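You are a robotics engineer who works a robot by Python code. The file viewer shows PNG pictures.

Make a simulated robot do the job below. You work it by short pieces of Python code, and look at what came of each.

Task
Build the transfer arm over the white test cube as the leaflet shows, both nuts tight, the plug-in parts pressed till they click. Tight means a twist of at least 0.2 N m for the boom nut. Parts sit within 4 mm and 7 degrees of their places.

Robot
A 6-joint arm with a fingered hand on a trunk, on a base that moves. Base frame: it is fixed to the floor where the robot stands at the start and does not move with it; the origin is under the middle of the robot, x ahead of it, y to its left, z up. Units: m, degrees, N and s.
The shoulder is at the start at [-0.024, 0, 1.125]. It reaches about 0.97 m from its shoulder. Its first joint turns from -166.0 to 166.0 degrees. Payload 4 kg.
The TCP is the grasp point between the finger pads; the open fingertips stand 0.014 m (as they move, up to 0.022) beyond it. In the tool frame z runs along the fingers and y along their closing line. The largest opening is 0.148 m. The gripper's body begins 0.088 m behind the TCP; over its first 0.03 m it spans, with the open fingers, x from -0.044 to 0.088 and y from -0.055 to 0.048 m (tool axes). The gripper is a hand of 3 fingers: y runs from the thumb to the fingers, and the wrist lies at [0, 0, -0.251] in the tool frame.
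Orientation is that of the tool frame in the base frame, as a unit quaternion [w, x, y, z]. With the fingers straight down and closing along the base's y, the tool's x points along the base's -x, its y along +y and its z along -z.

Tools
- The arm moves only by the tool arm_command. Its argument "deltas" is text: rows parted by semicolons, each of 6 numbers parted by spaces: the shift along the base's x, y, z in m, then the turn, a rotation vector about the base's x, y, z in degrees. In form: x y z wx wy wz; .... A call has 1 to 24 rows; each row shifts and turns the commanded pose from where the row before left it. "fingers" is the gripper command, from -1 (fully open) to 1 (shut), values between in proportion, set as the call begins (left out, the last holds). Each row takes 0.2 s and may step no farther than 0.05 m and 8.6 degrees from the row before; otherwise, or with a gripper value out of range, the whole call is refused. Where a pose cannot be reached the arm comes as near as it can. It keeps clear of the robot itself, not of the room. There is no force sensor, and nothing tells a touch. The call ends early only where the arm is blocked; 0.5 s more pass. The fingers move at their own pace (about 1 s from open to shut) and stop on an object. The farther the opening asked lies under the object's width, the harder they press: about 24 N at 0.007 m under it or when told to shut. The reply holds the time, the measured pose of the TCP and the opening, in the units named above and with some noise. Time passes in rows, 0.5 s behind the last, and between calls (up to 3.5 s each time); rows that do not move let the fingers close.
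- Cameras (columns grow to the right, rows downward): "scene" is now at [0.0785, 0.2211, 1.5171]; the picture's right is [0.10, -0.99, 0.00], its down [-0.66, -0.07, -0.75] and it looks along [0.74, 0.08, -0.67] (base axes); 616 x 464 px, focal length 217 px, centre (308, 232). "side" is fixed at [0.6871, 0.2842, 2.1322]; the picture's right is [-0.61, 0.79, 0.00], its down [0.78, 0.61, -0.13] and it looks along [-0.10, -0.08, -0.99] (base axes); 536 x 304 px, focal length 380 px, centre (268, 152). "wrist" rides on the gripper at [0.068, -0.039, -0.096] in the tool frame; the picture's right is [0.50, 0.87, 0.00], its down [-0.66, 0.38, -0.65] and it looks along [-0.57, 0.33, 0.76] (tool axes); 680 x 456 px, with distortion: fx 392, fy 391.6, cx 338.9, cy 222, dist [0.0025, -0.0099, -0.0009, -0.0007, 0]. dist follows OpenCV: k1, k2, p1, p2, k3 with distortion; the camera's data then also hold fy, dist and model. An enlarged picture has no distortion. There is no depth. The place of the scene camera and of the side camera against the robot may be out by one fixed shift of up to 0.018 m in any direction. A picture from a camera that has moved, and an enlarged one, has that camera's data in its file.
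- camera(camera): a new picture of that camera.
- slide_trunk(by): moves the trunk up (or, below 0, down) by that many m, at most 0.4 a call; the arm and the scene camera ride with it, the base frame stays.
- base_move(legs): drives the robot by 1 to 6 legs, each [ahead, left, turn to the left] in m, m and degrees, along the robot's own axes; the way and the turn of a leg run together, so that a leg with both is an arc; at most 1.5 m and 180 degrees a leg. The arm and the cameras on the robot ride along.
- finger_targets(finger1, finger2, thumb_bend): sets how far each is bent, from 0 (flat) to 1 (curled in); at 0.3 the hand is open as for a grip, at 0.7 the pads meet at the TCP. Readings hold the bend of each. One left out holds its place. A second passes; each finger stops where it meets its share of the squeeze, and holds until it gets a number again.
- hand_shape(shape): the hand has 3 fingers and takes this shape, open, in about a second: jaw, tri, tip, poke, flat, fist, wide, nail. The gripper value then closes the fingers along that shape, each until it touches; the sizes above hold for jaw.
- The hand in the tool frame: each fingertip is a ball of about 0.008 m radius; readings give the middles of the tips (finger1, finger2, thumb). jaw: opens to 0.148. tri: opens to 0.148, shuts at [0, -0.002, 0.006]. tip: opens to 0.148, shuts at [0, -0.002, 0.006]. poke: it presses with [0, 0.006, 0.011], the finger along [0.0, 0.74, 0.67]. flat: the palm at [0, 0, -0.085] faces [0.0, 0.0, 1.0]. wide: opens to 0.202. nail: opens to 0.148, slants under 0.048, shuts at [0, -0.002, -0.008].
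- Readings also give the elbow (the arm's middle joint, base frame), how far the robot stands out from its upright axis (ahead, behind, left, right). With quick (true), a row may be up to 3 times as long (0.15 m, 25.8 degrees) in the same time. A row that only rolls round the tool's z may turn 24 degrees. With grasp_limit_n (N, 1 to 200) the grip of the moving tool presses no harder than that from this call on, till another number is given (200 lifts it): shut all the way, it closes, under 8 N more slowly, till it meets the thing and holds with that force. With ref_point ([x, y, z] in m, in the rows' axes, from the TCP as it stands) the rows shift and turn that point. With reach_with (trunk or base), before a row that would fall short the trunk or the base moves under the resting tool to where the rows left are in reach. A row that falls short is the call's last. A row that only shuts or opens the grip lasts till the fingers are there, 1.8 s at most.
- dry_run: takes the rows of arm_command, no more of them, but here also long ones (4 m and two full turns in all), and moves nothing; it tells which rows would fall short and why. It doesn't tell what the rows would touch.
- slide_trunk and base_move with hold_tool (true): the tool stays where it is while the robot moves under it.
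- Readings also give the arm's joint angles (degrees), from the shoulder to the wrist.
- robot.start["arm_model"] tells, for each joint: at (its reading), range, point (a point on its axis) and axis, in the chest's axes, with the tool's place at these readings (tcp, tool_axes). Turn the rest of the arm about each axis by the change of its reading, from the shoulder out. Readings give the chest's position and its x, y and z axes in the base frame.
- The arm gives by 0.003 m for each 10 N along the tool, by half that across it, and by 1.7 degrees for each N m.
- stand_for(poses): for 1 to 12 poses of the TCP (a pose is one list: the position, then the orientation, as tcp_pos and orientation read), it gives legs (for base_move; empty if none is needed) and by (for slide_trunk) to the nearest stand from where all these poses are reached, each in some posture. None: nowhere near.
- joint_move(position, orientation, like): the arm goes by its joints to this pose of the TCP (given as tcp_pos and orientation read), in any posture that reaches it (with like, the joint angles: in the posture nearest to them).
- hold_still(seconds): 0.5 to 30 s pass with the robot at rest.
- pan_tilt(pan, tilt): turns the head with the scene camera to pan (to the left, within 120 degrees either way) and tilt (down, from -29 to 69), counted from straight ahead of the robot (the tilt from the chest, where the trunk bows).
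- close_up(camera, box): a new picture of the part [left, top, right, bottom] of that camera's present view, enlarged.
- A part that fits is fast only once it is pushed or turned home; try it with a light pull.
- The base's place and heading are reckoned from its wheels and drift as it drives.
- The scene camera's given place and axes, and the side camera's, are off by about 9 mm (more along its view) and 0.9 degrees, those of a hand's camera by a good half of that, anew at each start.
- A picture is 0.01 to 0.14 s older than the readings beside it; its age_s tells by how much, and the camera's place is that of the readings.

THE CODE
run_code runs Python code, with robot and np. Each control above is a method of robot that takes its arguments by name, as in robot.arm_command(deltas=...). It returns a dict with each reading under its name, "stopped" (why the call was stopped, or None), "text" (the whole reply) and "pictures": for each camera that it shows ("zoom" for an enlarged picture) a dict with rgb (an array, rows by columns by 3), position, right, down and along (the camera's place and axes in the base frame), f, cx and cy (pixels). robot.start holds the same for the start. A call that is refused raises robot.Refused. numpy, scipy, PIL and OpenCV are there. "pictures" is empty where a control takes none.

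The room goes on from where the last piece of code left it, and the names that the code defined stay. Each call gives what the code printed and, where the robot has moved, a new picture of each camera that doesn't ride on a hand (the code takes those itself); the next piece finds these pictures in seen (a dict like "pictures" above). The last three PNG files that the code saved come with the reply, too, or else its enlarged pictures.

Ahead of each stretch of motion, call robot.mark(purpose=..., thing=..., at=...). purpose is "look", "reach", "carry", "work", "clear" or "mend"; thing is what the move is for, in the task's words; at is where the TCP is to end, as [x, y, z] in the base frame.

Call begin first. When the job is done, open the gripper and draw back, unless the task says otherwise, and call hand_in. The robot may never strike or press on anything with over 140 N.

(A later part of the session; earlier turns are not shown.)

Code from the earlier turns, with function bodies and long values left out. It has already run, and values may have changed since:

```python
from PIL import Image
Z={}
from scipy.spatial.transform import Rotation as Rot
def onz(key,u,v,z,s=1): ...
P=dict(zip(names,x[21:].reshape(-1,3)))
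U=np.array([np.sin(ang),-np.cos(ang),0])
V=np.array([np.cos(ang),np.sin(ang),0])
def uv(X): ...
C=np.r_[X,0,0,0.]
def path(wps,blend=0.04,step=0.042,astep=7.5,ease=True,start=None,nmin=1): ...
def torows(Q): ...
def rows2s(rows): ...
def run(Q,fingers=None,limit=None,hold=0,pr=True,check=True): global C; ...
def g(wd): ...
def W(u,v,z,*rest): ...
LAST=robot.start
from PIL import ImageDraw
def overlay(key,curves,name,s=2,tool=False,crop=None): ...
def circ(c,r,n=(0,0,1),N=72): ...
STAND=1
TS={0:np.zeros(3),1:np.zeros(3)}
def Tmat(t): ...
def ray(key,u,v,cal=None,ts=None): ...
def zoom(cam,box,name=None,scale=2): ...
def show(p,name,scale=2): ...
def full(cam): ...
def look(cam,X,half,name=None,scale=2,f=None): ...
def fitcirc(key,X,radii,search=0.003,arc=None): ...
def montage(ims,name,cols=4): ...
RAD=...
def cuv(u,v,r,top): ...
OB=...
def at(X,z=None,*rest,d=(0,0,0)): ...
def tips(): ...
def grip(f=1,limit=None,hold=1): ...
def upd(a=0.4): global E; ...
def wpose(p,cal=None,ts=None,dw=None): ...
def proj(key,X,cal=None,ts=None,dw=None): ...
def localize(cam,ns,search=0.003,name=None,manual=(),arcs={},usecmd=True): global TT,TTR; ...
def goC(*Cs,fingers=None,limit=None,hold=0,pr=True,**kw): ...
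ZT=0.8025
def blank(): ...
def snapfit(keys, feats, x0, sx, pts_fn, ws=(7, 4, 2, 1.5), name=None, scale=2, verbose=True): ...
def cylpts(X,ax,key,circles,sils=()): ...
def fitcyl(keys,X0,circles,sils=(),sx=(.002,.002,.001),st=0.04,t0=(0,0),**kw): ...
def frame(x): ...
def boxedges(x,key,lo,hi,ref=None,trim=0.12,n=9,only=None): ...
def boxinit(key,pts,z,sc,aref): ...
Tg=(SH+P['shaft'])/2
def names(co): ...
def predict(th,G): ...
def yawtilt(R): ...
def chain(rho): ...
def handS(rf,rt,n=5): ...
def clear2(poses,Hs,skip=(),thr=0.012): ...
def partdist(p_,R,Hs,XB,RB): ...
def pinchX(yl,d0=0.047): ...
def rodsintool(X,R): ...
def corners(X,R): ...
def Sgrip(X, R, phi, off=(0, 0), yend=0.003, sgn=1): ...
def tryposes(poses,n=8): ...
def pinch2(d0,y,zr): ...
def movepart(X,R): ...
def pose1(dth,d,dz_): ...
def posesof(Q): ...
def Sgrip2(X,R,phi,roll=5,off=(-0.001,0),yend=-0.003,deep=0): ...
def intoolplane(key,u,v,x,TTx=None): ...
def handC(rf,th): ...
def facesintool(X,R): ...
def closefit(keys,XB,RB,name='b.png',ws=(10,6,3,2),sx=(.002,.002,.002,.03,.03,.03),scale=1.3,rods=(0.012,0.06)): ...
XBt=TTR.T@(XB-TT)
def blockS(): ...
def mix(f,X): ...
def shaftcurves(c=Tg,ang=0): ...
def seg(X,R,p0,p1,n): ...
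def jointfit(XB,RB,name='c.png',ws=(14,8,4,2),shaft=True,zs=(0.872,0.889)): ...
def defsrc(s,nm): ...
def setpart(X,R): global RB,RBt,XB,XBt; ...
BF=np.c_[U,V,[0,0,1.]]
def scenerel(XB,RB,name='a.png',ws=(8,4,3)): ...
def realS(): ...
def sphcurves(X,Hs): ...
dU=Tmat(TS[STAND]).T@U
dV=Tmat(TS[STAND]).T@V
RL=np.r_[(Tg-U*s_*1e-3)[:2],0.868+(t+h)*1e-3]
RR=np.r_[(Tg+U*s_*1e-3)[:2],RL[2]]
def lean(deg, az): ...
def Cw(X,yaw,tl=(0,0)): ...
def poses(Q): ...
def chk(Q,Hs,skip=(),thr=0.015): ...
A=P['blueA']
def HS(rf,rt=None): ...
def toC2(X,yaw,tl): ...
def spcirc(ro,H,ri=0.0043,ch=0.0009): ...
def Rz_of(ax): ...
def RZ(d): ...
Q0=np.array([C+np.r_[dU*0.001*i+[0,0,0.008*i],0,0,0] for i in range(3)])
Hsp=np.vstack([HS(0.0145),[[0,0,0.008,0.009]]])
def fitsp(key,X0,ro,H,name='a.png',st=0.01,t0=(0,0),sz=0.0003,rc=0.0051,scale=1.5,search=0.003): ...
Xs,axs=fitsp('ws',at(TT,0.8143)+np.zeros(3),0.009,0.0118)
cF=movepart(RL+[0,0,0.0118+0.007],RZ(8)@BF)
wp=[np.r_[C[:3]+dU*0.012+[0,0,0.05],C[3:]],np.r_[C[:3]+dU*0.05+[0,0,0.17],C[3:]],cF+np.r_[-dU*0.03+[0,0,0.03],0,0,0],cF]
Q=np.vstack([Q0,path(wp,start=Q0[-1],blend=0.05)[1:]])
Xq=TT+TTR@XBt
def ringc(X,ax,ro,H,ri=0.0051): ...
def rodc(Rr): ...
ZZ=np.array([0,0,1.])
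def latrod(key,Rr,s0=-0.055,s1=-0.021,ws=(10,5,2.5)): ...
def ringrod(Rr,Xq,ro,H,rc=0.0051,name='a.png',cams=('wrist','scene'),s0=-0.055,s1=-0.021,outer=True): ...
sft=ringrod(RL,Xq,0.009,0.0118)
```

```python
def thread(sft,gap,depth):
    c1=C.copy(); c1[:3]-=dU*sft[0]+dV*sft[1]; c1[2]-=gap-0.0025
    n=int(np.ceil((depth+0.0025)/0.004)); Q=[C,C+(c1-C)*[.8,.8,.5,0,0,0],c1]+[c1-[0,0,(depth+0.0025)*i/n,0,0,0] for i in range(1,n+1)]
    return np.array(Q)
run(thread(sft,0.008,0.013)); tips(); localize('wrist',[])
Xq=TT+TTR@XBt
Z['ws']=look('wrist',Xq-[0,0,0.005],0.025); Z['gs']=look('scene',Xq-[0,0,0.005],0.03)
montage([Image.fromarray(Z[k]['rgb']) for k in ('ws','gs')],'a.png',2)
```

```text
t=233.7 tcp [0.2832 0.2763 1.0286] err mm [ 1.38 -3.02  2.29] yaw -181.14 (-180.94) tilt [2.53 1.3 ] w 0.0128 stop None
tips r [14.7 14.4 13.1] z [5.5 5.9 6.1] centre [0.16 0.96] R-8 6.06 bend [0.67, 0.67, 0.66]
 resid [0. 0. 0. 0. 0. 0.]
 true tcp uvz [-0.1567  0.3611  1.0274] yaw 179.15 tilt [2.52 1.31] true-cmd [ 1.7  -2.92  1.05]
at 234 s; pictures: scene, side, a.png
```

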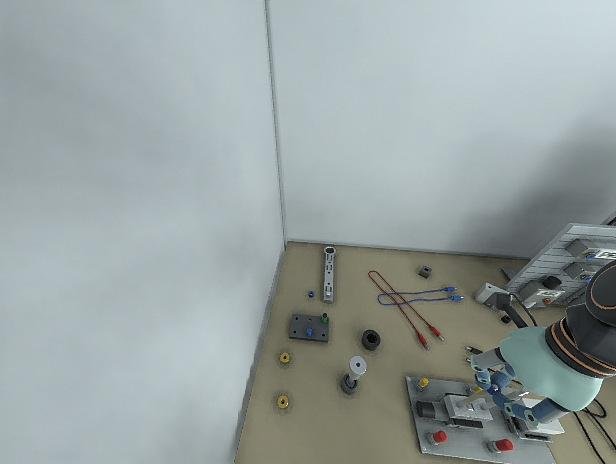

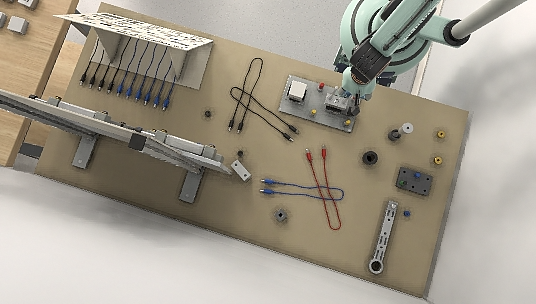

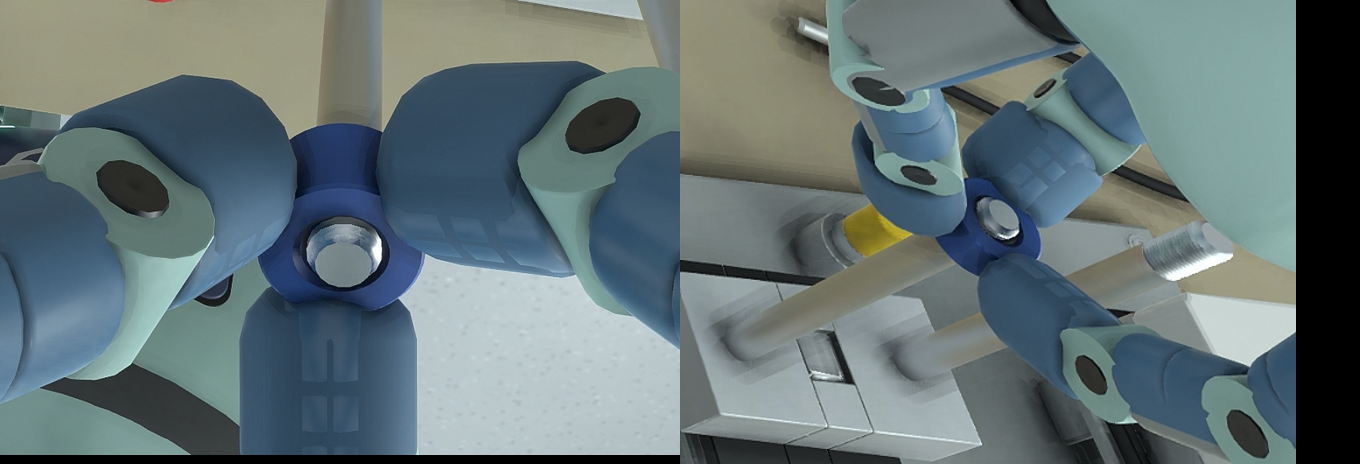

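```python
c1=C.copy(); c1[2]-=TT[2]-0.9515
chk(np.array([C,c1]),HS(0.022),thr=0.03)
goC(c1,step=0.02); tips()
B_=P['blueB']
cU=C.copy(); cU[2]+=0.105
wp=[cU,Cw(W(-0.30,0.50,1.04),-172),Cw(at(B_,0.90),-160),Cw(at(B_,0.836),-160)]
robot.mark(purpose='clear',thing='blue spacer',at=[float(x) for x in cU[:3]])
grip(g(0.028),None,1)
Z['gs']=look('scene',at(RL,0.92),0.06,'b.png',1.5)
Q=path(wp,blend=[0.012,0.08,0.04]); o=chk(Q,HS(0.022)); chk(np.array([wp[-1],Cw(at(B_,0.8168),-160)]),HS(0.022))
assert min(o.values())>5
robot.mark(purpose='reach',thing='blue spacer',at=[float(x) for x in Cw(at(B_,0.8168),-160)[:3]])
run(Q); print(LAST['joint angles']); RAD['blueB']=[0.0051,0.0088]
L,ims=localize('wrist',['blueB'],name='l.png'); upd()
Z['gs']=look('scene',at(RL,0.92),0.06,'c.png',1.5)
```

```text
1 rows; near {'rodL': 9.1, 'rodR': 11.1}
t=235.2 tcp [0.2837 0.2763 0.9513] err mm [ 1.93 -3.04  0.88] yaw -181.13 (-180.94) tilt [2.52 1.4 ] w 0.0137 stop None
tips r [15.1 14.4 12.4] z [4.9 5.9 4.9] centre [0.37 1.58] R-8 5.99 bend [0.67, 0.67, 0.66]
t=236.2 tcp [0.2841 0.2753 0.9509] err mm [ 2.32 -4.06  0.43] yaw -181.08 (-180.94) tilt [2.48 1.18] w 0.0284 stop None
tips r [22.1 22.  22.9] z [5.6 6.4 6.1] centre [ 0.07 -0.54] R-8 14.36 bend [0.62, 0.63, 0.62]
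17 rows; near {'blueB': 12.8, 'rodL': 9.0, 'rodR': 11.1}
1 rows; near {'blueB': 4.5, 'boom': 12.8, 'table': 0.8}
t=240.0 tcp [0.4385 0.6823 0.8361] err mm [ 2.83 -1.72  1.17] yaw -160.21 (-160.12) tilt [-0.24 -0.05] w 0.0284 stop None
[-24.3, 41.9, 0.0, 79.5, -5.4, 49.9, 118.0]
  blueB [-0.09  0.33] r [5.02 8.72]
 resid [-0.  0.  0. -0. -0. -0. -0.  0.]
 true tcp uvz [-0.4825  0.6482  0.8361] yaw -159.93 tilt [-0.24 -0.05] true-cmd [ 2.57 -1.91  1.19]
E [ 2.4  -2.17  1.15] [ 0.04 -0.05  0.15] last [ 3.04 -1.27  1.27]
at 240 s; pictures: scene, side, b.png, l.png, c.png
```

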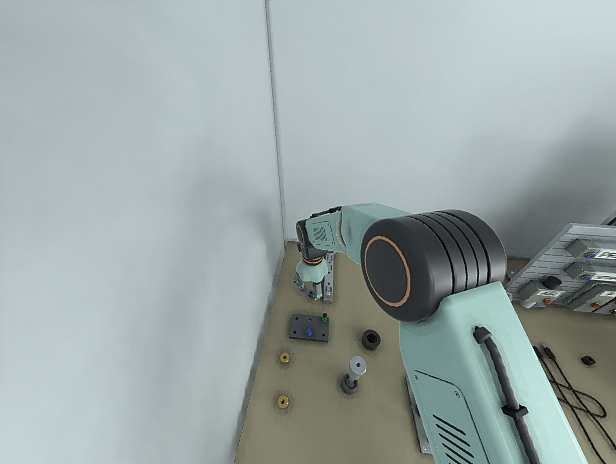

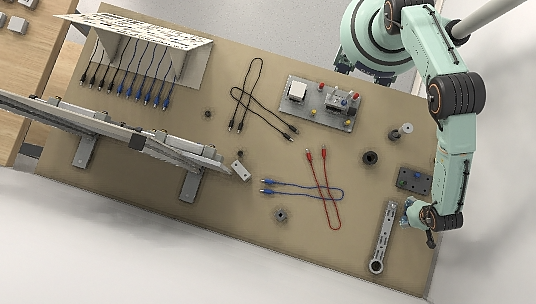

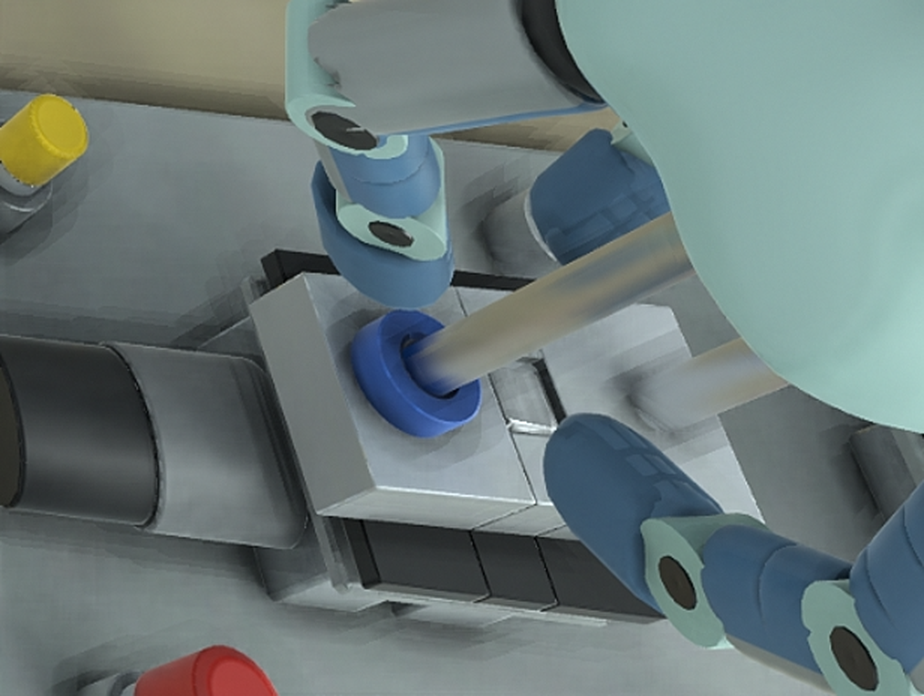

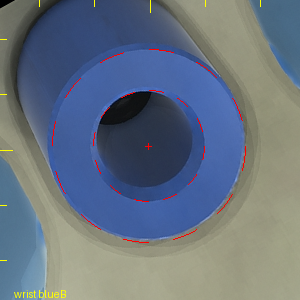

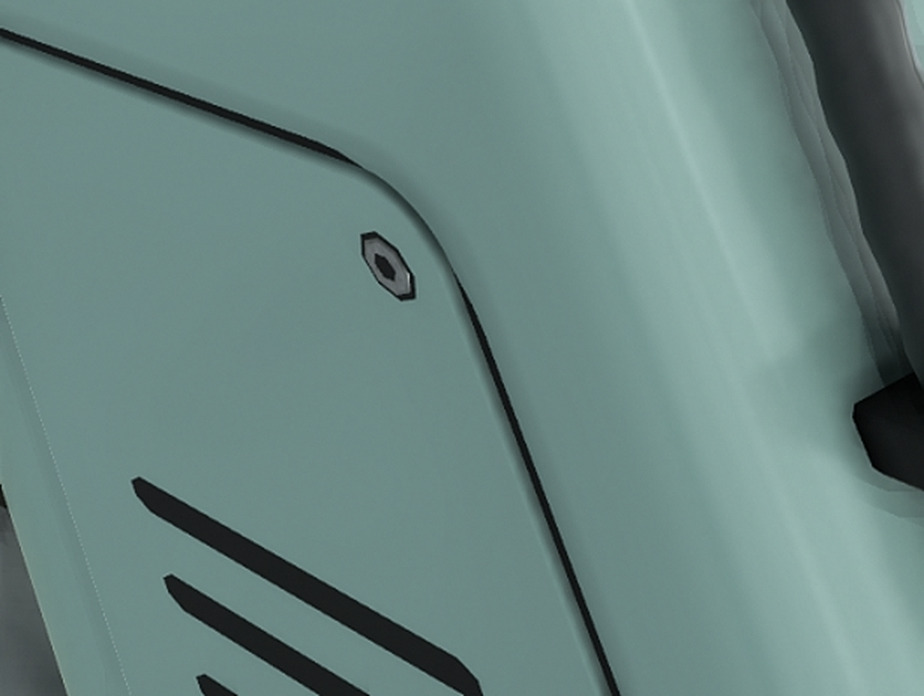

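```python
def pickring(n,ro,H,yaw,z=0.8168,tl=(0,0),limit=8,rc=0.0051):
    c1=toC2(at(P[n],z),yaw,tl); goC(c1,step=0.009); grip(1,limit,2); localize('wrist',[])
    Z['ws']=look('wrist',TT-[0,0,0.005],0.022)
    Xs,axs=fitsp('ws',np.array(at(TT,ZT+H)),ro,H,rc=rc,scale=1); setpart(Xs,BF)
    assert np.linalg.norm(XBt[:2])<0.003 and abs(LAST['width']-(2*ro-0.005))<0.003
    OB.pop(n,None)
def liftQ(n=2,d=0.008): return np.array([C+[0,0,d*i,0,0,0] for i in range(n+1)])
pickring('blueB',0.009,0.0118,-160)
cF=movepart(RR+[0,0,0.0118+0.007],RZ(-33)@BF); print(cF)
Q0=liftQ(); wp=[C+[0,0,0.08,0,0,0],Cw(W(-0.30,0.50,1.05),-177),cF+np.r_[-dU*0.015+dV*0.02+[0,0,0.03],0,0,0],cF]
Q=np.vstack([Q0,path(wp,start=Q0[-1],blend=[0.05,0.1,0.03])[1:]]); o=chk(Q[1:],HS(0.0145)); assert min(o.values())>5
chk(np.array([cF,cF-[0,0,0.095,0,0,0]]),HS(0.022),thr=0.03)
robot.mark(purpose='carry',thing='blue spacer',at=[float(cF[0]),float(cF[1]),float(cF[2]-0.095)])
run(Q); tips(); localize('wrist',[]); Xq=TT+TTR@XBt; print(uv(Xq-RR))
sft=ringrod(RR,Xq,0.009,0.0118,name='b.png')
```

```text
t=241.1 tcp [0.4371 0.6795 0.8165] err mm [ 2.03 -3.63  0.91] yaw -159.70 (-159.91) tilt [-0.2 -0.1] w 0.0284 stop None
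t=242.5 tcp [0.4372 0.6797 0.8168] err mm [ 2.19 -3.49  1.16] yaw -159.70 (-159.91) tilt [-0.17 -0.13] w 0.0143 stop None
tips r [15.5 13.6 13.1] z [5.1 5.4 5.6] centre [1.05 0.96] R-8 6.16 bend [0.66, 0.67, 0.66]
 resid [-0. -0. -0.  0.  0.  0.]
 true tcp uvz [-0.4812  0.6468  0.8167] yaw -159.41 tilt [-0.17 -0.13] true-cmd [ 2.3  -2.74  1.08]
 coarse [-0.4793  0.6475  0.8143] [5.1  8.78]
 snap n [75] median px 0.37
 pose uvz [-0.4794  0.6476  0.8144] lean [-0.05 -0.12] sd [0.14 0.17 0.27] [0.51 0.51] in tool [0.81 1.75 2.32]
[   0.299     0.2362    1.0467 -192.9085    0.0964   -0.206 ]
17 rows; near {'rodR': 10.4, 'table': 8.7}
1 rows; near {'rodL': 10.5, 'rodR': 8.7}
t=246.5 tcp [0.2999 0.2351 1.0476] err mm [ 0.83 -1.12  0.91] yaw -192.85 (-192.91) tilt [-0.11 -0.11] w 0.0147 stop None
tips r [15.4 13.6 13.1] z [4.2 5.4 5.6] centre [1.   0.93] R-8 6.12 bend [0.66, 0.67, 0.66]
 resid [-0.  0.  0.  0.  0.  0.]
 true tcp uvz [-0.1113  0.3624  1.0478] yaw 167.44 tilt [-0.11 -0.11] true-cmd [ 1.6  -1.92  1.1 ]
[-0.001  -0.0004  0.0188]
wrist n [1.   0.01] rod lat 1.43 ring uv [-0.8  -0.25] rel -2.23 [5.14 8.72]
scene n [-0.36  0.93] rod lat 0.23 ring uv [-1.51  0.93] rel 1.18 [5.06 8.6 ]
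offset u,v mm [-2.24  0.41]
at 247 s; pictures: scene, side, a.png, b.png
```

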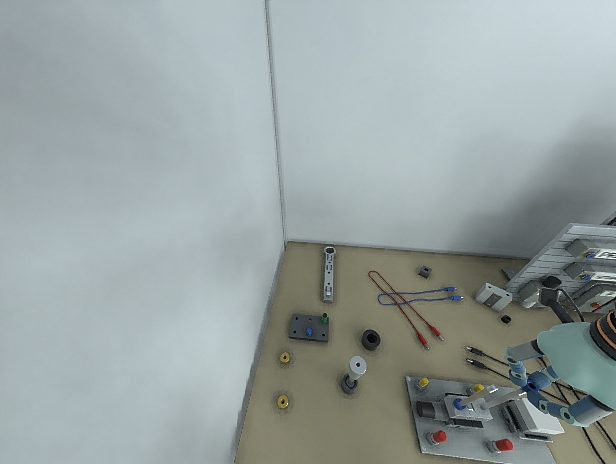

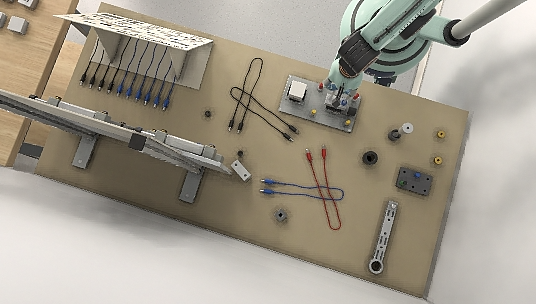

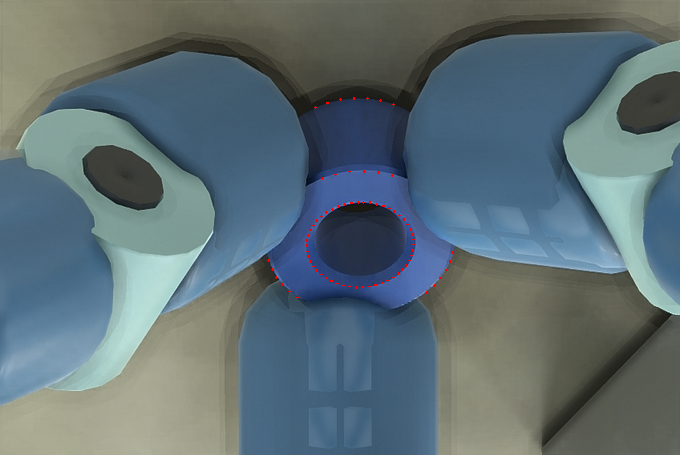

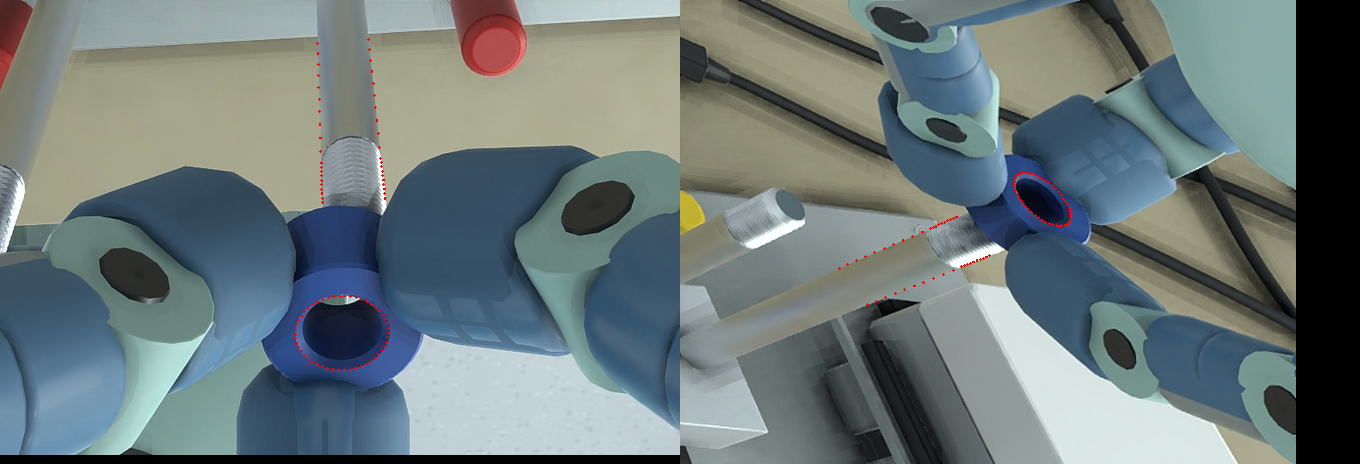

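```python
SL=(P['sl1']+P['sl2'])/2
Z['sls']=look('scene',at(SL,0.85),0.075,'b.png',2); Z['sld']=look('side',at(SL,0.85),0.13,'c.png',2)
T0=np.array(LAST['fingertips'])
run(thread(sft,0.007,0.013)); tips(); localize('wrist',[])
Xq=TT+TTR@XBt
Z['ws']=look('wrist',Xq-[0,0,0.005],0.025); Z['gs']=look('scene',Xq-[0,0,0.005],0.03)
montage([Image.fromarray(Z[k]['rgb']) for k in ('ws','gs')],'a.png',2)
```

```text
t=248.0 tcp [0.3012 0.2317 1.0278] err mm [ 1.72 -2.33  1.1 ] yaw -192.77 (-192.91) tilt [-0.26 -0.09] w 0.0147 stop None
tips r [15.4 13.6 13.1] z [4.2 5.4 5.6] centre [1.   0.93] R-8 6.12 bend [0.66, 0.67, 0.66]
 resid [0. 0. 0. 0. 0. 0.]
 true tcp uvz [-0.1085  0.3626  1.0275] yaw 167.52 tilt [-0.26 -0.09] true-cmd [ 2.37 -2.25  0.81]
at 248 s; pictures: scene, side, b.png, c.png, a.png
```

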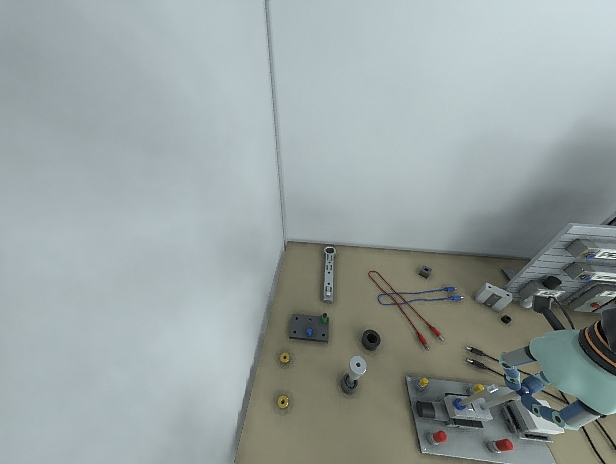

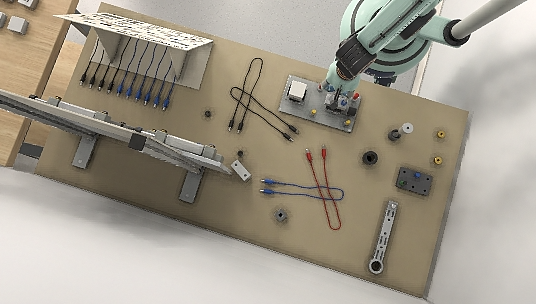

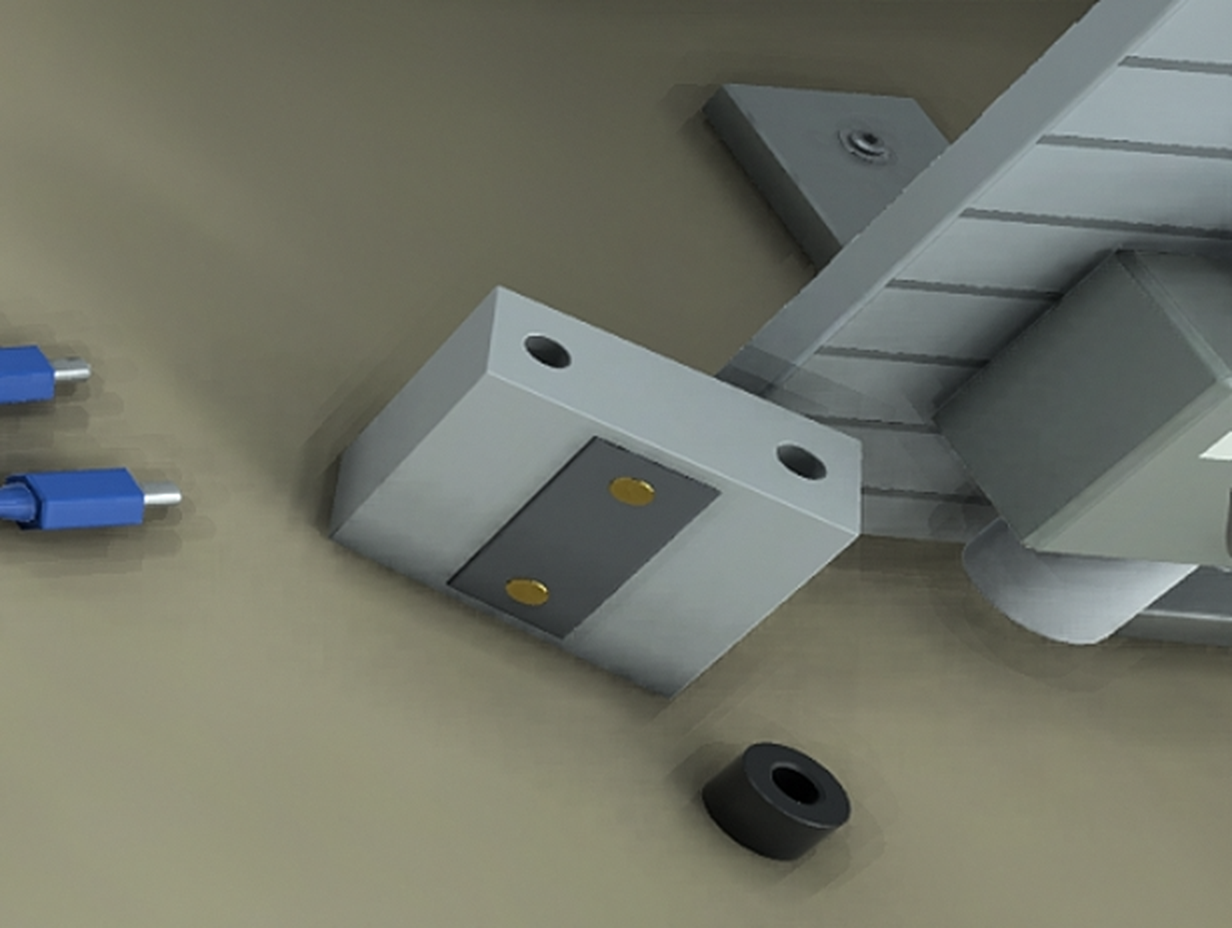

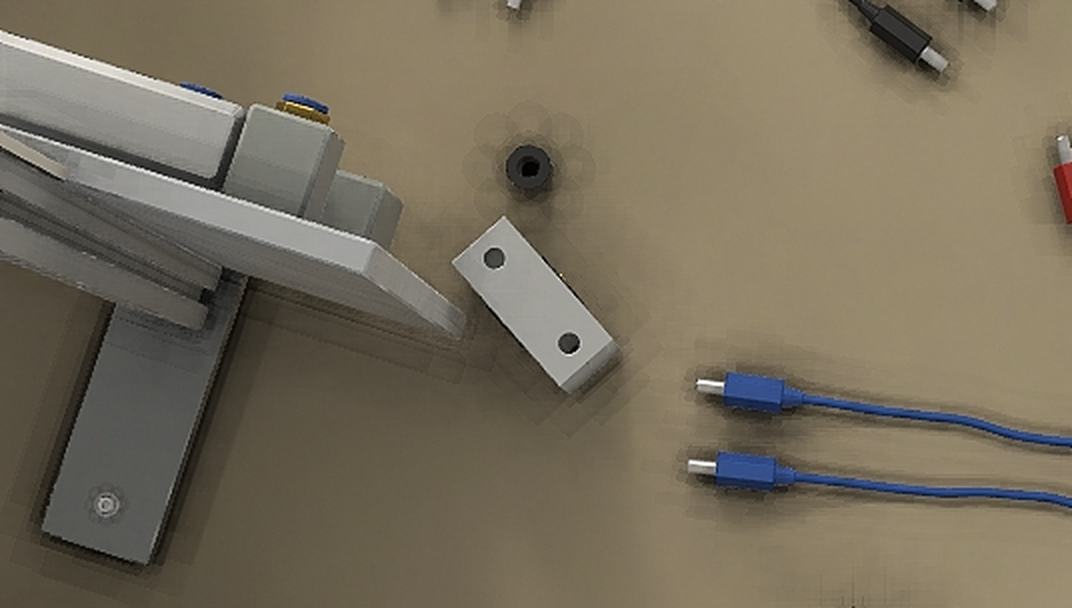

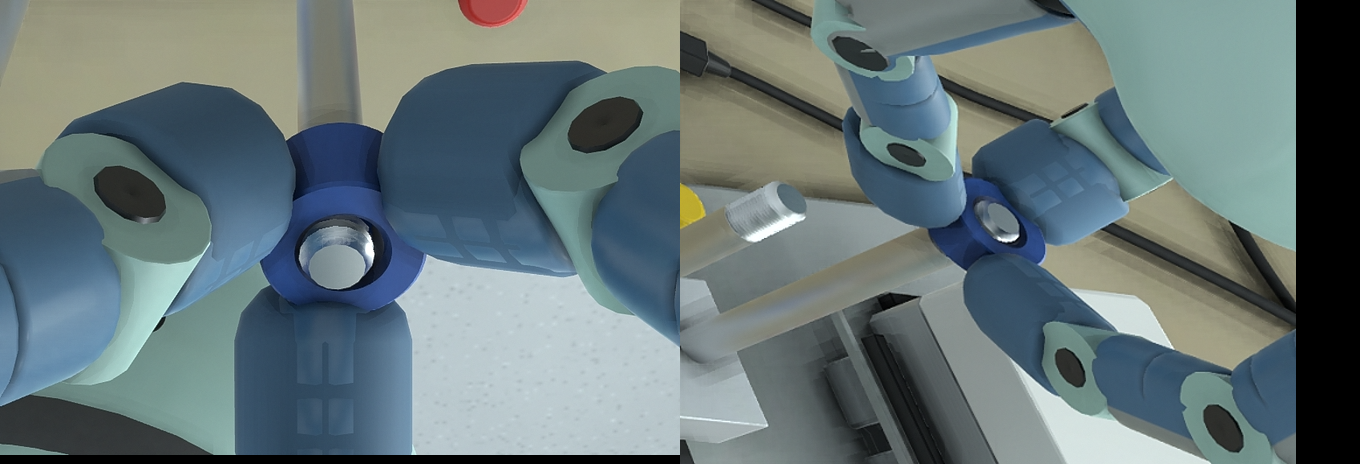

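```python
Z['pn']=zoom('scene',[440,190,616,330]); show('pn','a.png',2)
Z['pd']=zoom('side',[120,105,280,205]); show('pd','b.png',2.5)
Z['sf']=full('scene')
for nm,pt in dict(tl=(499,287),bl=(488,373),br=(859,533),tr=(862,440)).items(): print(nm,uv(onz('sls',*pt,0.8728,2)))
for nm,pt in dict(bl=(331,535),br=(672,696)).items(): print(nm,uv(onz('sls',*pt,ZT,2)))
for pt in [(503,217),(453,262),(565,387),(614,342)]: print(uv(onz('sld',*pt,0.8728,2)))
print(uv(onz('sld',462,338,ZT+0.01,2)),uv(onz('sld',468,318,ZT+0.01,2)))
print([k for k in Z if 'leaf' in k.lower() or k.startswith('L')][:30])
```

```text
tl [0.0843 0.7092 0.8728]
bl [0.0694 0.684  0.8728]
br [0.1291 0.6494 0.8728]
tr [0.1442 0.6744 0.8728]
bl [0.0711 0.6863 0.8025]
br [0.1305 0.6505 0.8025]
[0.1292 0.6495 0.8728]
[0.1434 0.6739 0.8728]
[0.0823 0.7098 0.8728]
[0.0685 0.6857 0.8728]
[0.1368 0.7009 0.8125] [0.137  0.6917 0.8125]
[]
at 248 s; pictures: a.png, b.png
```

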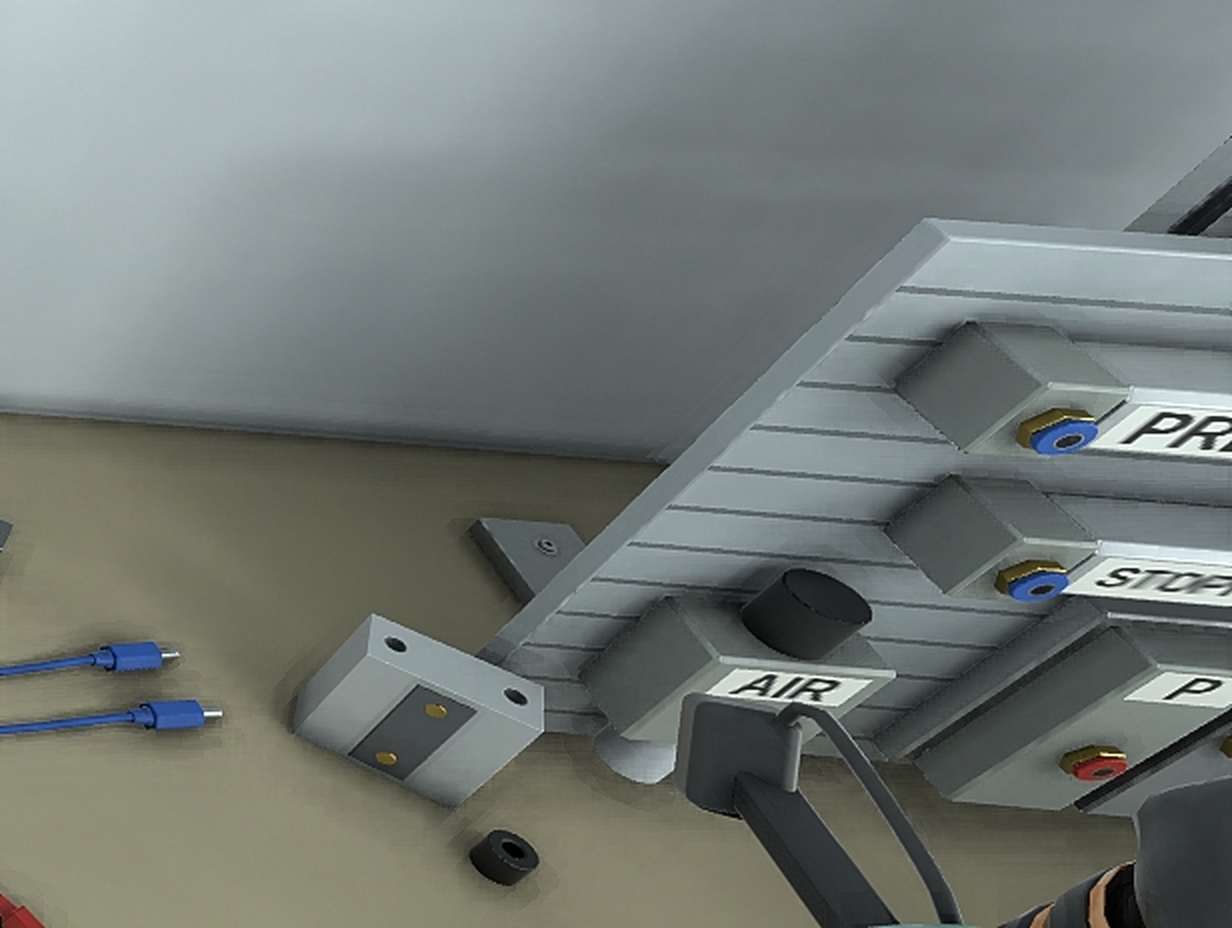

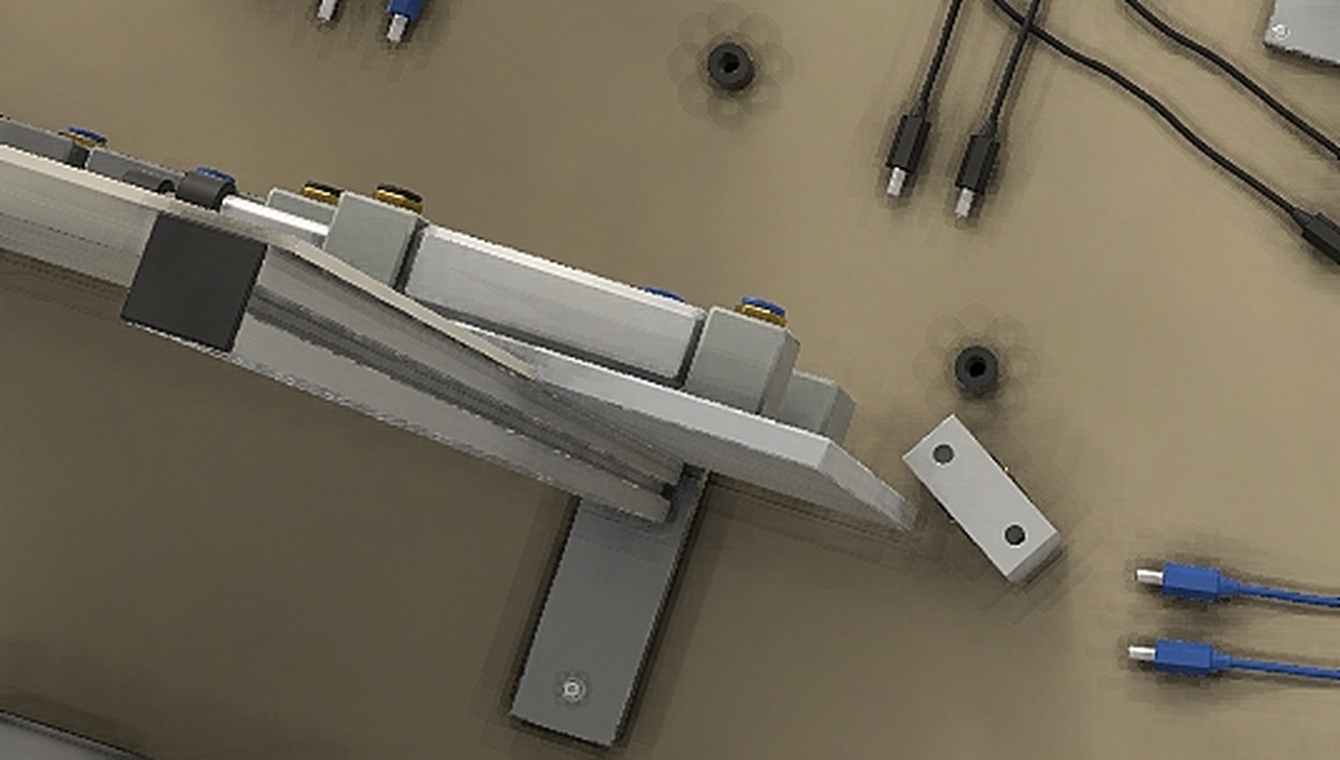

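```python
def tri2(obs):
    A_=np.zeros((3,3)); B_=np.zeros(3); rs=[]
    for k,u_,v_,sc in obs:
        o,d=ray(k,u_/sc,v_/sc); d=d/np.linalg.norm(d); M=np.eye(3)-np.outer(d,d); A_+=M; B_+=M@o; rs.append((o,M))
    X=np.linalg.solve(A_,B_); return X,[round(float(np.linalg.norm(M@(X-o))*1e3),1) for o,M in rs]
for nm,ob_ in dict(topfront=[('pn',947,237,2),('pd',830,437,2.5)],topback=[('pn',926,218,2),('pd',819,468,2.5)],press_ft=[('pn',1047,385,2),('pd',800,338,2.5)],air_ft=[('pn',718,660,2),('pd',855,400,2.5)],air_ft2=[('pn',718,660,2),('pd',837,382,2.5)],presscap=[('pn',1066,440,2),('pd',762,302,2.5)]).items():
    X,r=tri2(ob_); print(nm,uv(X),r)
def onv(k,u_,v_,vv,sc=2):
    o,d=ray(k,u_/sc,v_/sc); return o+d*(vv-o@V)/(d@V)
for nm,pt in dict(edge_low=(500,662),air_lb=(580,676),air_lt=(668,600),stop_lb=(885,532),stop_lt=(945,478),pr_lb=(893,385),pr_lt=(968,325),bottom=(545,731)).items(): print(nm,uv(onv('pn',*pt,0.6905)))
blank()
```

```text
topfront [0.1377 0.691  1.1316] [0.3, 0.3]
topback [0.1382 0.7022 1.1318] [0.1, 0.1]
press_ft [0.1668 0.6555 1.0963] [2.4, 2.4]
air_ft [0.1668 0.6567 0.9281] [4.6, 4.6]
air_ft2 [0.1736 0.6554 0.9259] [0.4, 0.4]
presscap [0.1861 0.6473 1.0766] [0.4, 0.4]
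edge_low [0.1364 0.6905 0.8676]
air_lb [0.1762 0.6905 0.8622]
air_lt [0.1772 0.6905 0.9225]
stop_lb [0.229  0.6905 0.9777]
stop_lt [0.2268 0.6905 1.0122]
pr_lb [0.1713 0.6905 1.0602]
pr_lt [0.1739 0.6905 1.0926]
bottom [0.1879 0.6905 0.8159]
at 248 s; pictures: n.png
```

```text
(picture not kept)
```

```python
OB['panel']=sum([cuv(u_,0.6965,0.0058,1.132) for u_ in np.arange(0.1425,0.40,0.005)],[])
OB['valves']=sum([cuv(u_,v_,0.008,1.10) for u_ in np.arange(0.176,0.42,0.008) for v_ in (0.6555,0.67,0.683)],[])+sum([cuv(u_,0.652,0.009,1.09) for u_ in (0.186,0.24,0.3,0.34)],[])
xs=boxinit('sls',[(488,373),(859,533),(862,440),(499,287)],0.8728,2,np.radians(-30))
def slpts(x,k): 
    L=boxedges(x[:6],k,[-x[6],-x[7],-x[8]],[x[6],x[7],0],ref=xs); R=frame(x)
    return L+[circ(x[:3]+R[:,0]*s*0.02392,0.0043,R[:,2])[::4] for s in (-1,1)]
xsl,sd=snapfit(['sls','sld'],None,np.r_[xs,0.0346,0.0146,0.0703],[.002,.002,.001,.02,1e-4,1e-4,.001,.001,.001],slpts,ws=(8,4,2),name='a.png',scale=1)
print(uv(xsl[:3]),np.degrees(xsl[3]),xsl[6:]*1e3)
XS,RS=xsl[:3].copy(),frame(xsl); SA,SB,SH_=xsl[6:]
def graspR(RS,ydir,lx,ly):
    # tool y along ydir (block frame), wrist leaning lx toward tool +x, ly toward tool +y
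    y=RS@np.array(ydir,float); z=-RS[:,2]; x=np.cross(y,z); R=np.c_[x,y,z]
    return R@Rot.from_rotvec([np.radians(ly),0,0]).as_matrix()@Rot.from_rotvec([0,-np.radians(lx),0]).as_matrix()
XF=np.r_[Tg[:2],0.868+0.02515+0.0118+SH_]
for lx,ly in ((20,0),(25,0),(25,-5),(30,0)):
    R=graspR(RS,[-1,0,0],lx,ly); print(lx,ly,'wrist dir',np.round(uv(-R[:,2]),2))
    X=XS+RS@[-SA-0.006,0,-0.014]-R@[0,0.00625,0.0055]
    print(' pick',clear2([(X,R)],HS(0.0125,0.086),skip=('slide',),thr=0.03))
    Rf=BF@RS.T@R; Xf=XF+BF@RS.T@(X-XS)
    print(' place',clear2([(Xf+[0,0,z],Rf) for z in np.linspace(0,0.06,13)],HS(0.0125,0.075),thr=0.03))
    print(' ',tryposes([(X+[0,0,0.1],R),(X,R),(X+[0,0,0.25],R),(Xf+[0,0,0.13],Rf),(Xf,Rf)])[:400])
```

```text
init [0.1068 0.6793 0.8728] -30.54394472667058 [69.1, 29.2, 69.3, 29.3]
 snap n [119, 101] median px 0.11
[0.1069 0.6795 0.8724] -30.822948823708206 [34.805  14.9218 69.0607]
20 0 wrist dir [-0.18 -0.29  0.94]
 pick {'panel': 29.0, 'valves': 7.9}
 place {'rodL': 8.0, 'rodR': -0.2}
[   0.277    0.288    0.964 -339.486    7.009  -18.732]
  would fall short: row 1, 2, 3, 4, 5 (row 1: joint 6 at its end (1 is at the shoulder); short by 0.166 m and 77.0 degrees; the last pose is in reach with the trunk moved by -0.1 m; with reach_with the robot looks for a place from which the rows are in reach)
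fingertips at the last pose, as now bent (base frame): [[0.267, 0.288, 0.955], [0.289, 0.297, 0.964], [0.286, 0.274, 0.96]]
25 0 wrist dir [-0.22 -0.36  0.91]
 pick {'panel': 29.8, 'valves': 7.9}
 place {'rodL': 7.8, 'rodR': 0.7}
[   0.277    0.288    0.964 -339.486    8.761  -23.415]
  would fall short: row 1, 2, 3, 4, 5 (row 1: joint 6 at its end (1 is at the shoulder); short by 0.151 m and 70.0 degrees; the last pose is in reach with the trunk moved by -0.15 m; with reach_with the robot looks for a place from which the rows are in reach)
fingertips at the last pose, as now bent (base frame): [[0.268, 0.288, 0.954], [0.289, 0.296, 0.965], [0.286, 0.274, 0.96]]
25 -5 wrist dir [-0.15 -0.4   0.9 ]
 pick {'panel': 29.6, 'valves': 8.1}
 place {'rodL': 7.3, 'rodR': 1.8}
[   0.277    0.287    0.963 -340.595   13.153  -21.803]
  would fall short: row 1, 2, 3, 4, 5 (row 1: joint 6 at its end (1 is at the shoulder); short by 0.147 m and 68.0 degrees; the last pose is in reach with the trunk moved by -0.1 m; with reach_with the robot looks for a place from which the rows are in reach)
fingertips at the last pose, as now bent (base frame): [[0.267, 0.289, 0.954], [0.289, 0.296, 0.965], [0.286, 0.274, 0.958]]
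30 0 wrist dir [-0.26 -0.43  0.87]
 pick {'panel': 29.8, 'valves': 7.9}
 place {'rodL': 7.5, 'rodR': 1.5}
[   0.276    0.288    0.964 -339.486   10.513  -28.098]
  would fall short: row 1, 2, 3, 4, 5 (row 1: joint 6 at its end (1 is at the shoulder); short by 0.129 m and 60.0 degrees; the last pose is in reach with the trunk moved by -0.15 m; with reach_with the robot looks for a place from which the rows are in reach)
fingertips at the last pose, as now bent (base frame): [[0.268, 0.289, 0.953], [0.288, 0.296, 0.966], [0.286, 0.274, 0.96]]
at 248 s; pictures: scene, side, a.png
```

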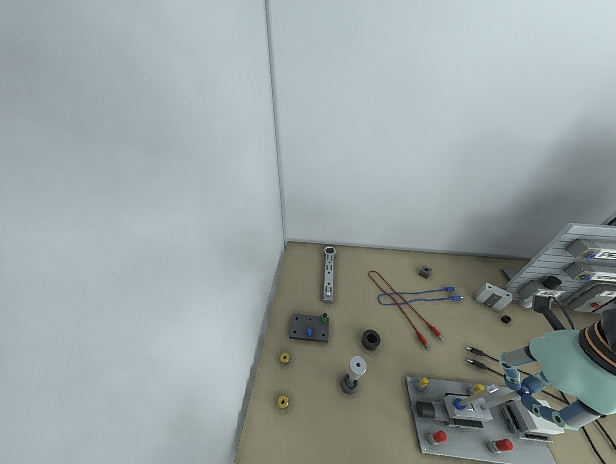

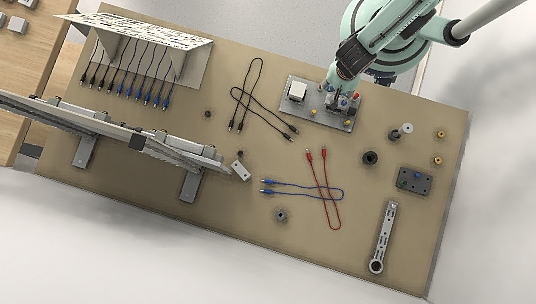

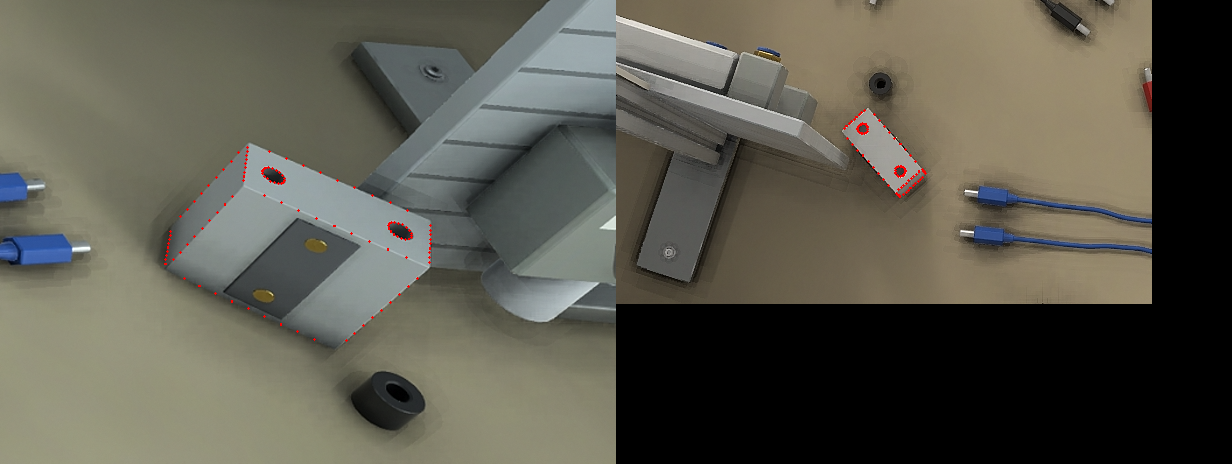

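```python
def CXR(X,R,yhint):
    y,t_=yawtilt(Tmat(TS[STAND]).T@R); y=yhint+(y-yhint+180)%360-180; return Cw(X,y,t_)
def tryC(Cs,n=330):
    Q=[C]
    for c in Cs:
        k=int(np.ceil(abs(c[3]-Q[-1][3])/100+1e-9)); c0=Q[-1]; Q+=[c0+(c-c0)*i/k for i in range(1,k+1)]
    tx=robot.dry_run(deltas=rows2s(torows(np.array(Q))))['text']; return '%d rows: '%(len(Q)-1)+tx.split('\n')[0][:n]
cup=C+[0,0,0.04,0,0,0]
print('C')
for lx,ly in ((15,0),(25,0),(35,0)):
    R=graspR(RS,[-1,0,0],lx,ly); X=XS+RS@[-SA-0.006,0,-0.014]-R@[0,0.00625,0.0055]; Rf=BF@RS.T@R; Xf=XF+BF@RS.T@(X-XS)
    print(lx,tryC([cup,CXR(X+[0,0,0.1],R,0),CXR(X,R,0),CXR(X+[0,0,0.25],R,0),CXR(Xf+[0,0,0.13],Rf,0),CXR(Xf,Rf,0)]))
for nm,yd,sg in (('A',[0,-1,0],-1),('F',[0,1,0],1)):
  for lx,ly,al in ((30,10,0),(40,0,-0.003),(45,0,-0.003),(45,10,0),(55,0,-0.003),(55,0,-0.012)):
    R=graspR(RS,yd,sg*lx,-sg*ly); X=XS+RS@(np.array([al,0,-0.022])+np.array(yd)*(SB+0.006))-R@[0,0.009,0.0055]; Rf=BF@RS.T@R; Xf=XF+BF@RS.T@(X-XS)
    print(nm,lx,ly,al,np.round(uv(-R[:,2]),2),'pick',clear2([(X,R)],HS(0.018,0.046),skip=('slide',),thr=0.03),'place',clear2([(Xf+[0,0,z],Rf) for z in np.linspace(0,0.06,13)],HS(0.018,0.033),thr=0.03))
    hint=80 if nm=='A' else -100
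    print('    ',tryC([cup,CXR(X+[0,0,0.1],R,hint),CXR(X,R,hint),CXR(X+[0,0,0.25],R,hint),CXR(Xf+[0,0,0.13],Rf,hint),CXR(Xf,Rf,hint)]))
blank()
```

```text
C
15 7 rows: would fall short: row 7 (row 7: joint 3 at its end (1 is at the shoulder); short by 0.046 m and 0.0 degrees; the last pose is in reach with the trunk moved by -0.05 m; with reach_with the robot looks for a place from which the rows are in reach)
25 7 rows: would fall short: row 7 (row 7: joint 3 at its end (1 is at the shoulder); short by 0.098 m and 0.0 degrees; the last pose is in reach with the trunk moved by -0.15 m; with reach_with the robot looks for a place from which the rows are in reach)
35 7 rows: would fall short: row 6, 7 (row 6: joint 3 at its end (1 is at the shoulder); short by 0.023 m and 2.0 degrees; the last pose is in reach with the trunk moved by -0.15 m; with reach_with the robot looks for a place from which the rows are in reach)
A 30 10 0 [-0.51  0.13  0.85] pick {'panel': -3.6, 'valves': 22.7} place {'rodL': 9.7, 'rodR': 12.5}
     8 rows: would fall short: row 8 (row 8: joint 3 at its end (1 is at the shoulder); short by 0.078 m and 0.0 degrees; the last pose is in reach with the trunk moved by -0.1 m; with reach_with the robot looks for a place from which the rows are in reach)
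A 40 0 -0.003 [-0.55  0.33  0.77] pick {'panel': 6.1, 'table': 27.8} place {'rodL': 10.4, 'rodR': 13.4}
     8 rows: would fall short: row 6, 8 (row 6: joint 6 at its end (1 is at the shoulder); short by 0.009 m and 0.0 degrees; the last pose is in reach with the trunk moved by -0.05 m; with reach_with the robot looks for a place from which the rows are in reach)
A 45 0 -0.003 [-0.61  0.36  0.71] pick {'panel': 11.0, 'table': 25.0} place {'rodL': 10.7, 'rodR': 14.0}
     8 rows: would fall short: row 8 (row 8: joint 3 at its end (1 is at the shoulder); short by 0.031 m and 0.0 degrees; the last pose is in reach with the trunk moved by -0.05 m; with reach_with the robot looks for a place from which the rows are in reach)
A 45 10 0 [-0.67  0.26  0.7 ] pick {'panel': 7.9, 'table': 23.7} place {'rodL': 9.6, 'rodR': 14.2}
     8 rows: would fall short: row 8 (row 8: joint 3 at its end (1 is at the shoulder); short by 0.094 m and 0.0 degrees; the last pose is in reach with the trunk moved by -0.1 m; with reach_with the robot looks for a place from which the rows are in reach)
A 55 0 -0.003 [-0.7   0.42  0.57] pick {'panel': 11.1, 'table': 19.7} place {'rodL': 11.3, 'rodR': 15.4}
     8 rows: would fall short: row 8 (row 8: joint 3 at its end (1 is at the shoulder); short by 0.023 m and 0.0 degrees; the last pose is in reach with the trunk moved by -0.05 m; with reach_with the robot looks for a place from which the rows are in reach)
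A 55 0 -0.012 [-0.7   0.42  0.57] pick {'panel': 20.0, 'table': 19.7} place {'rodL': 9.0, 'rodR': 21.9}
     8 rows: every row is in reach
F 30 10 0 [-0.51  0.13  0.85] pick {'panel': -10.1, 'valves': 21.2} place {'rodL': 12.0, 'rodR': 9.7}
     6 rows: would fall short: row 6 (row 6: joint 3 at its end (1 is at the shoulder); short by 0.045 m and 0.0 degrees; the last pose is in reach with the trunk moved by -0.05 m; with reach_with the robot looks for a place from which the rows are in reach)
F 40 0 -0.003 [-0.55  0.33  0.77] pick {'panel': -6.1, 'valves': 27.7, 'table': 27.8} place {'rodL': 10.4, 'rodR': 13.4}
     6 rows: would fall short: row 4 (row 4: the arm is stretched; short by 0.071 m and 0.0 degrees; another posture of the arm reaches the last pose; with reach_with the robot looks for a place from which the rows are in reach)
F 45 0 -0.003 [-0.61  0.36  0.71] pick {'panel': -3.5, 'table': 25.0} place {'rodL': 10.7, 'rodR': 14.0}
     6 rows: would fall short: row 4 (row 4: the arm is stretched; short by 0.08 m and 0.0 degrees; another posture of the arm reaches the last pose; with reach_with the robot looks for a place from which the rows are in reach)
F 45 10 0 [-0.67  0.26  0.7 ] pick {'panel': -3.5, 'valves': 28.8, 'table': 26.7} place {'rodL': 7.8, 'rodR': 10.6}
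     6 rows: would fall short: row 6 (row 6: joint 3 at its end (1 is at the shoulder); short by 0.055 m and 0.0 degrees; the last pose is in reach with the trunk moved by -0.05 m; with reach_with the robot looks for a place from which the rows are in reach)
F 55 0 -0.003 [-0.7   0.42  0.57] pick {'panel': 2.0, 'table': 19.7} place {'rodL': 11.3, 'rodR': 15.4}
     6 rows: would fall short: row 4 (row 4: the arm is stretched; short by 0.09 m and 0.0 degrees; another posture of the arm reaches the last pose; with reach_with the robot looks for a place from which the rows are in reach)
F 55 0 -0.012 [-0.7   0.42  0.57] pick {'cw': 27.5, 'panel': 10.9, 'table': 19.7} place {'rodL': 9.0, 'rodR': 21.9}
     6 rows: would fall short: row 3, 4 (row 3: the arm is stretched; short by 0.1 m and 0.0 degrees; another posture of the arm reaches the last pose; with reach_with the robot looks for a place from which the rows are in reach)
at 248 s; pictures: scene, side, n.png
```

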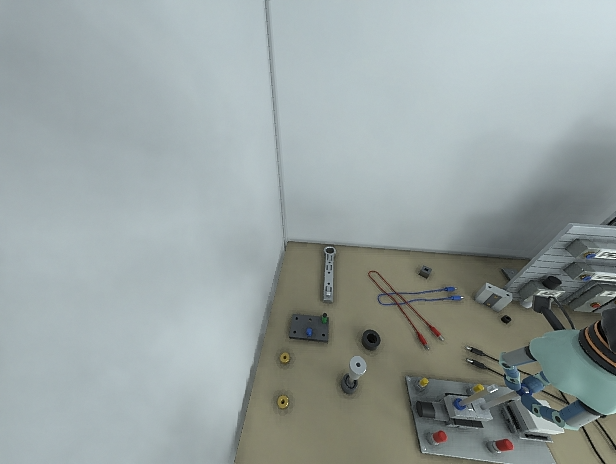

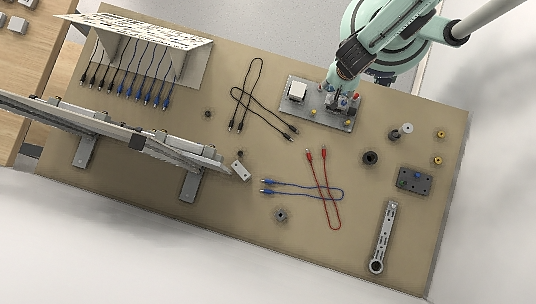

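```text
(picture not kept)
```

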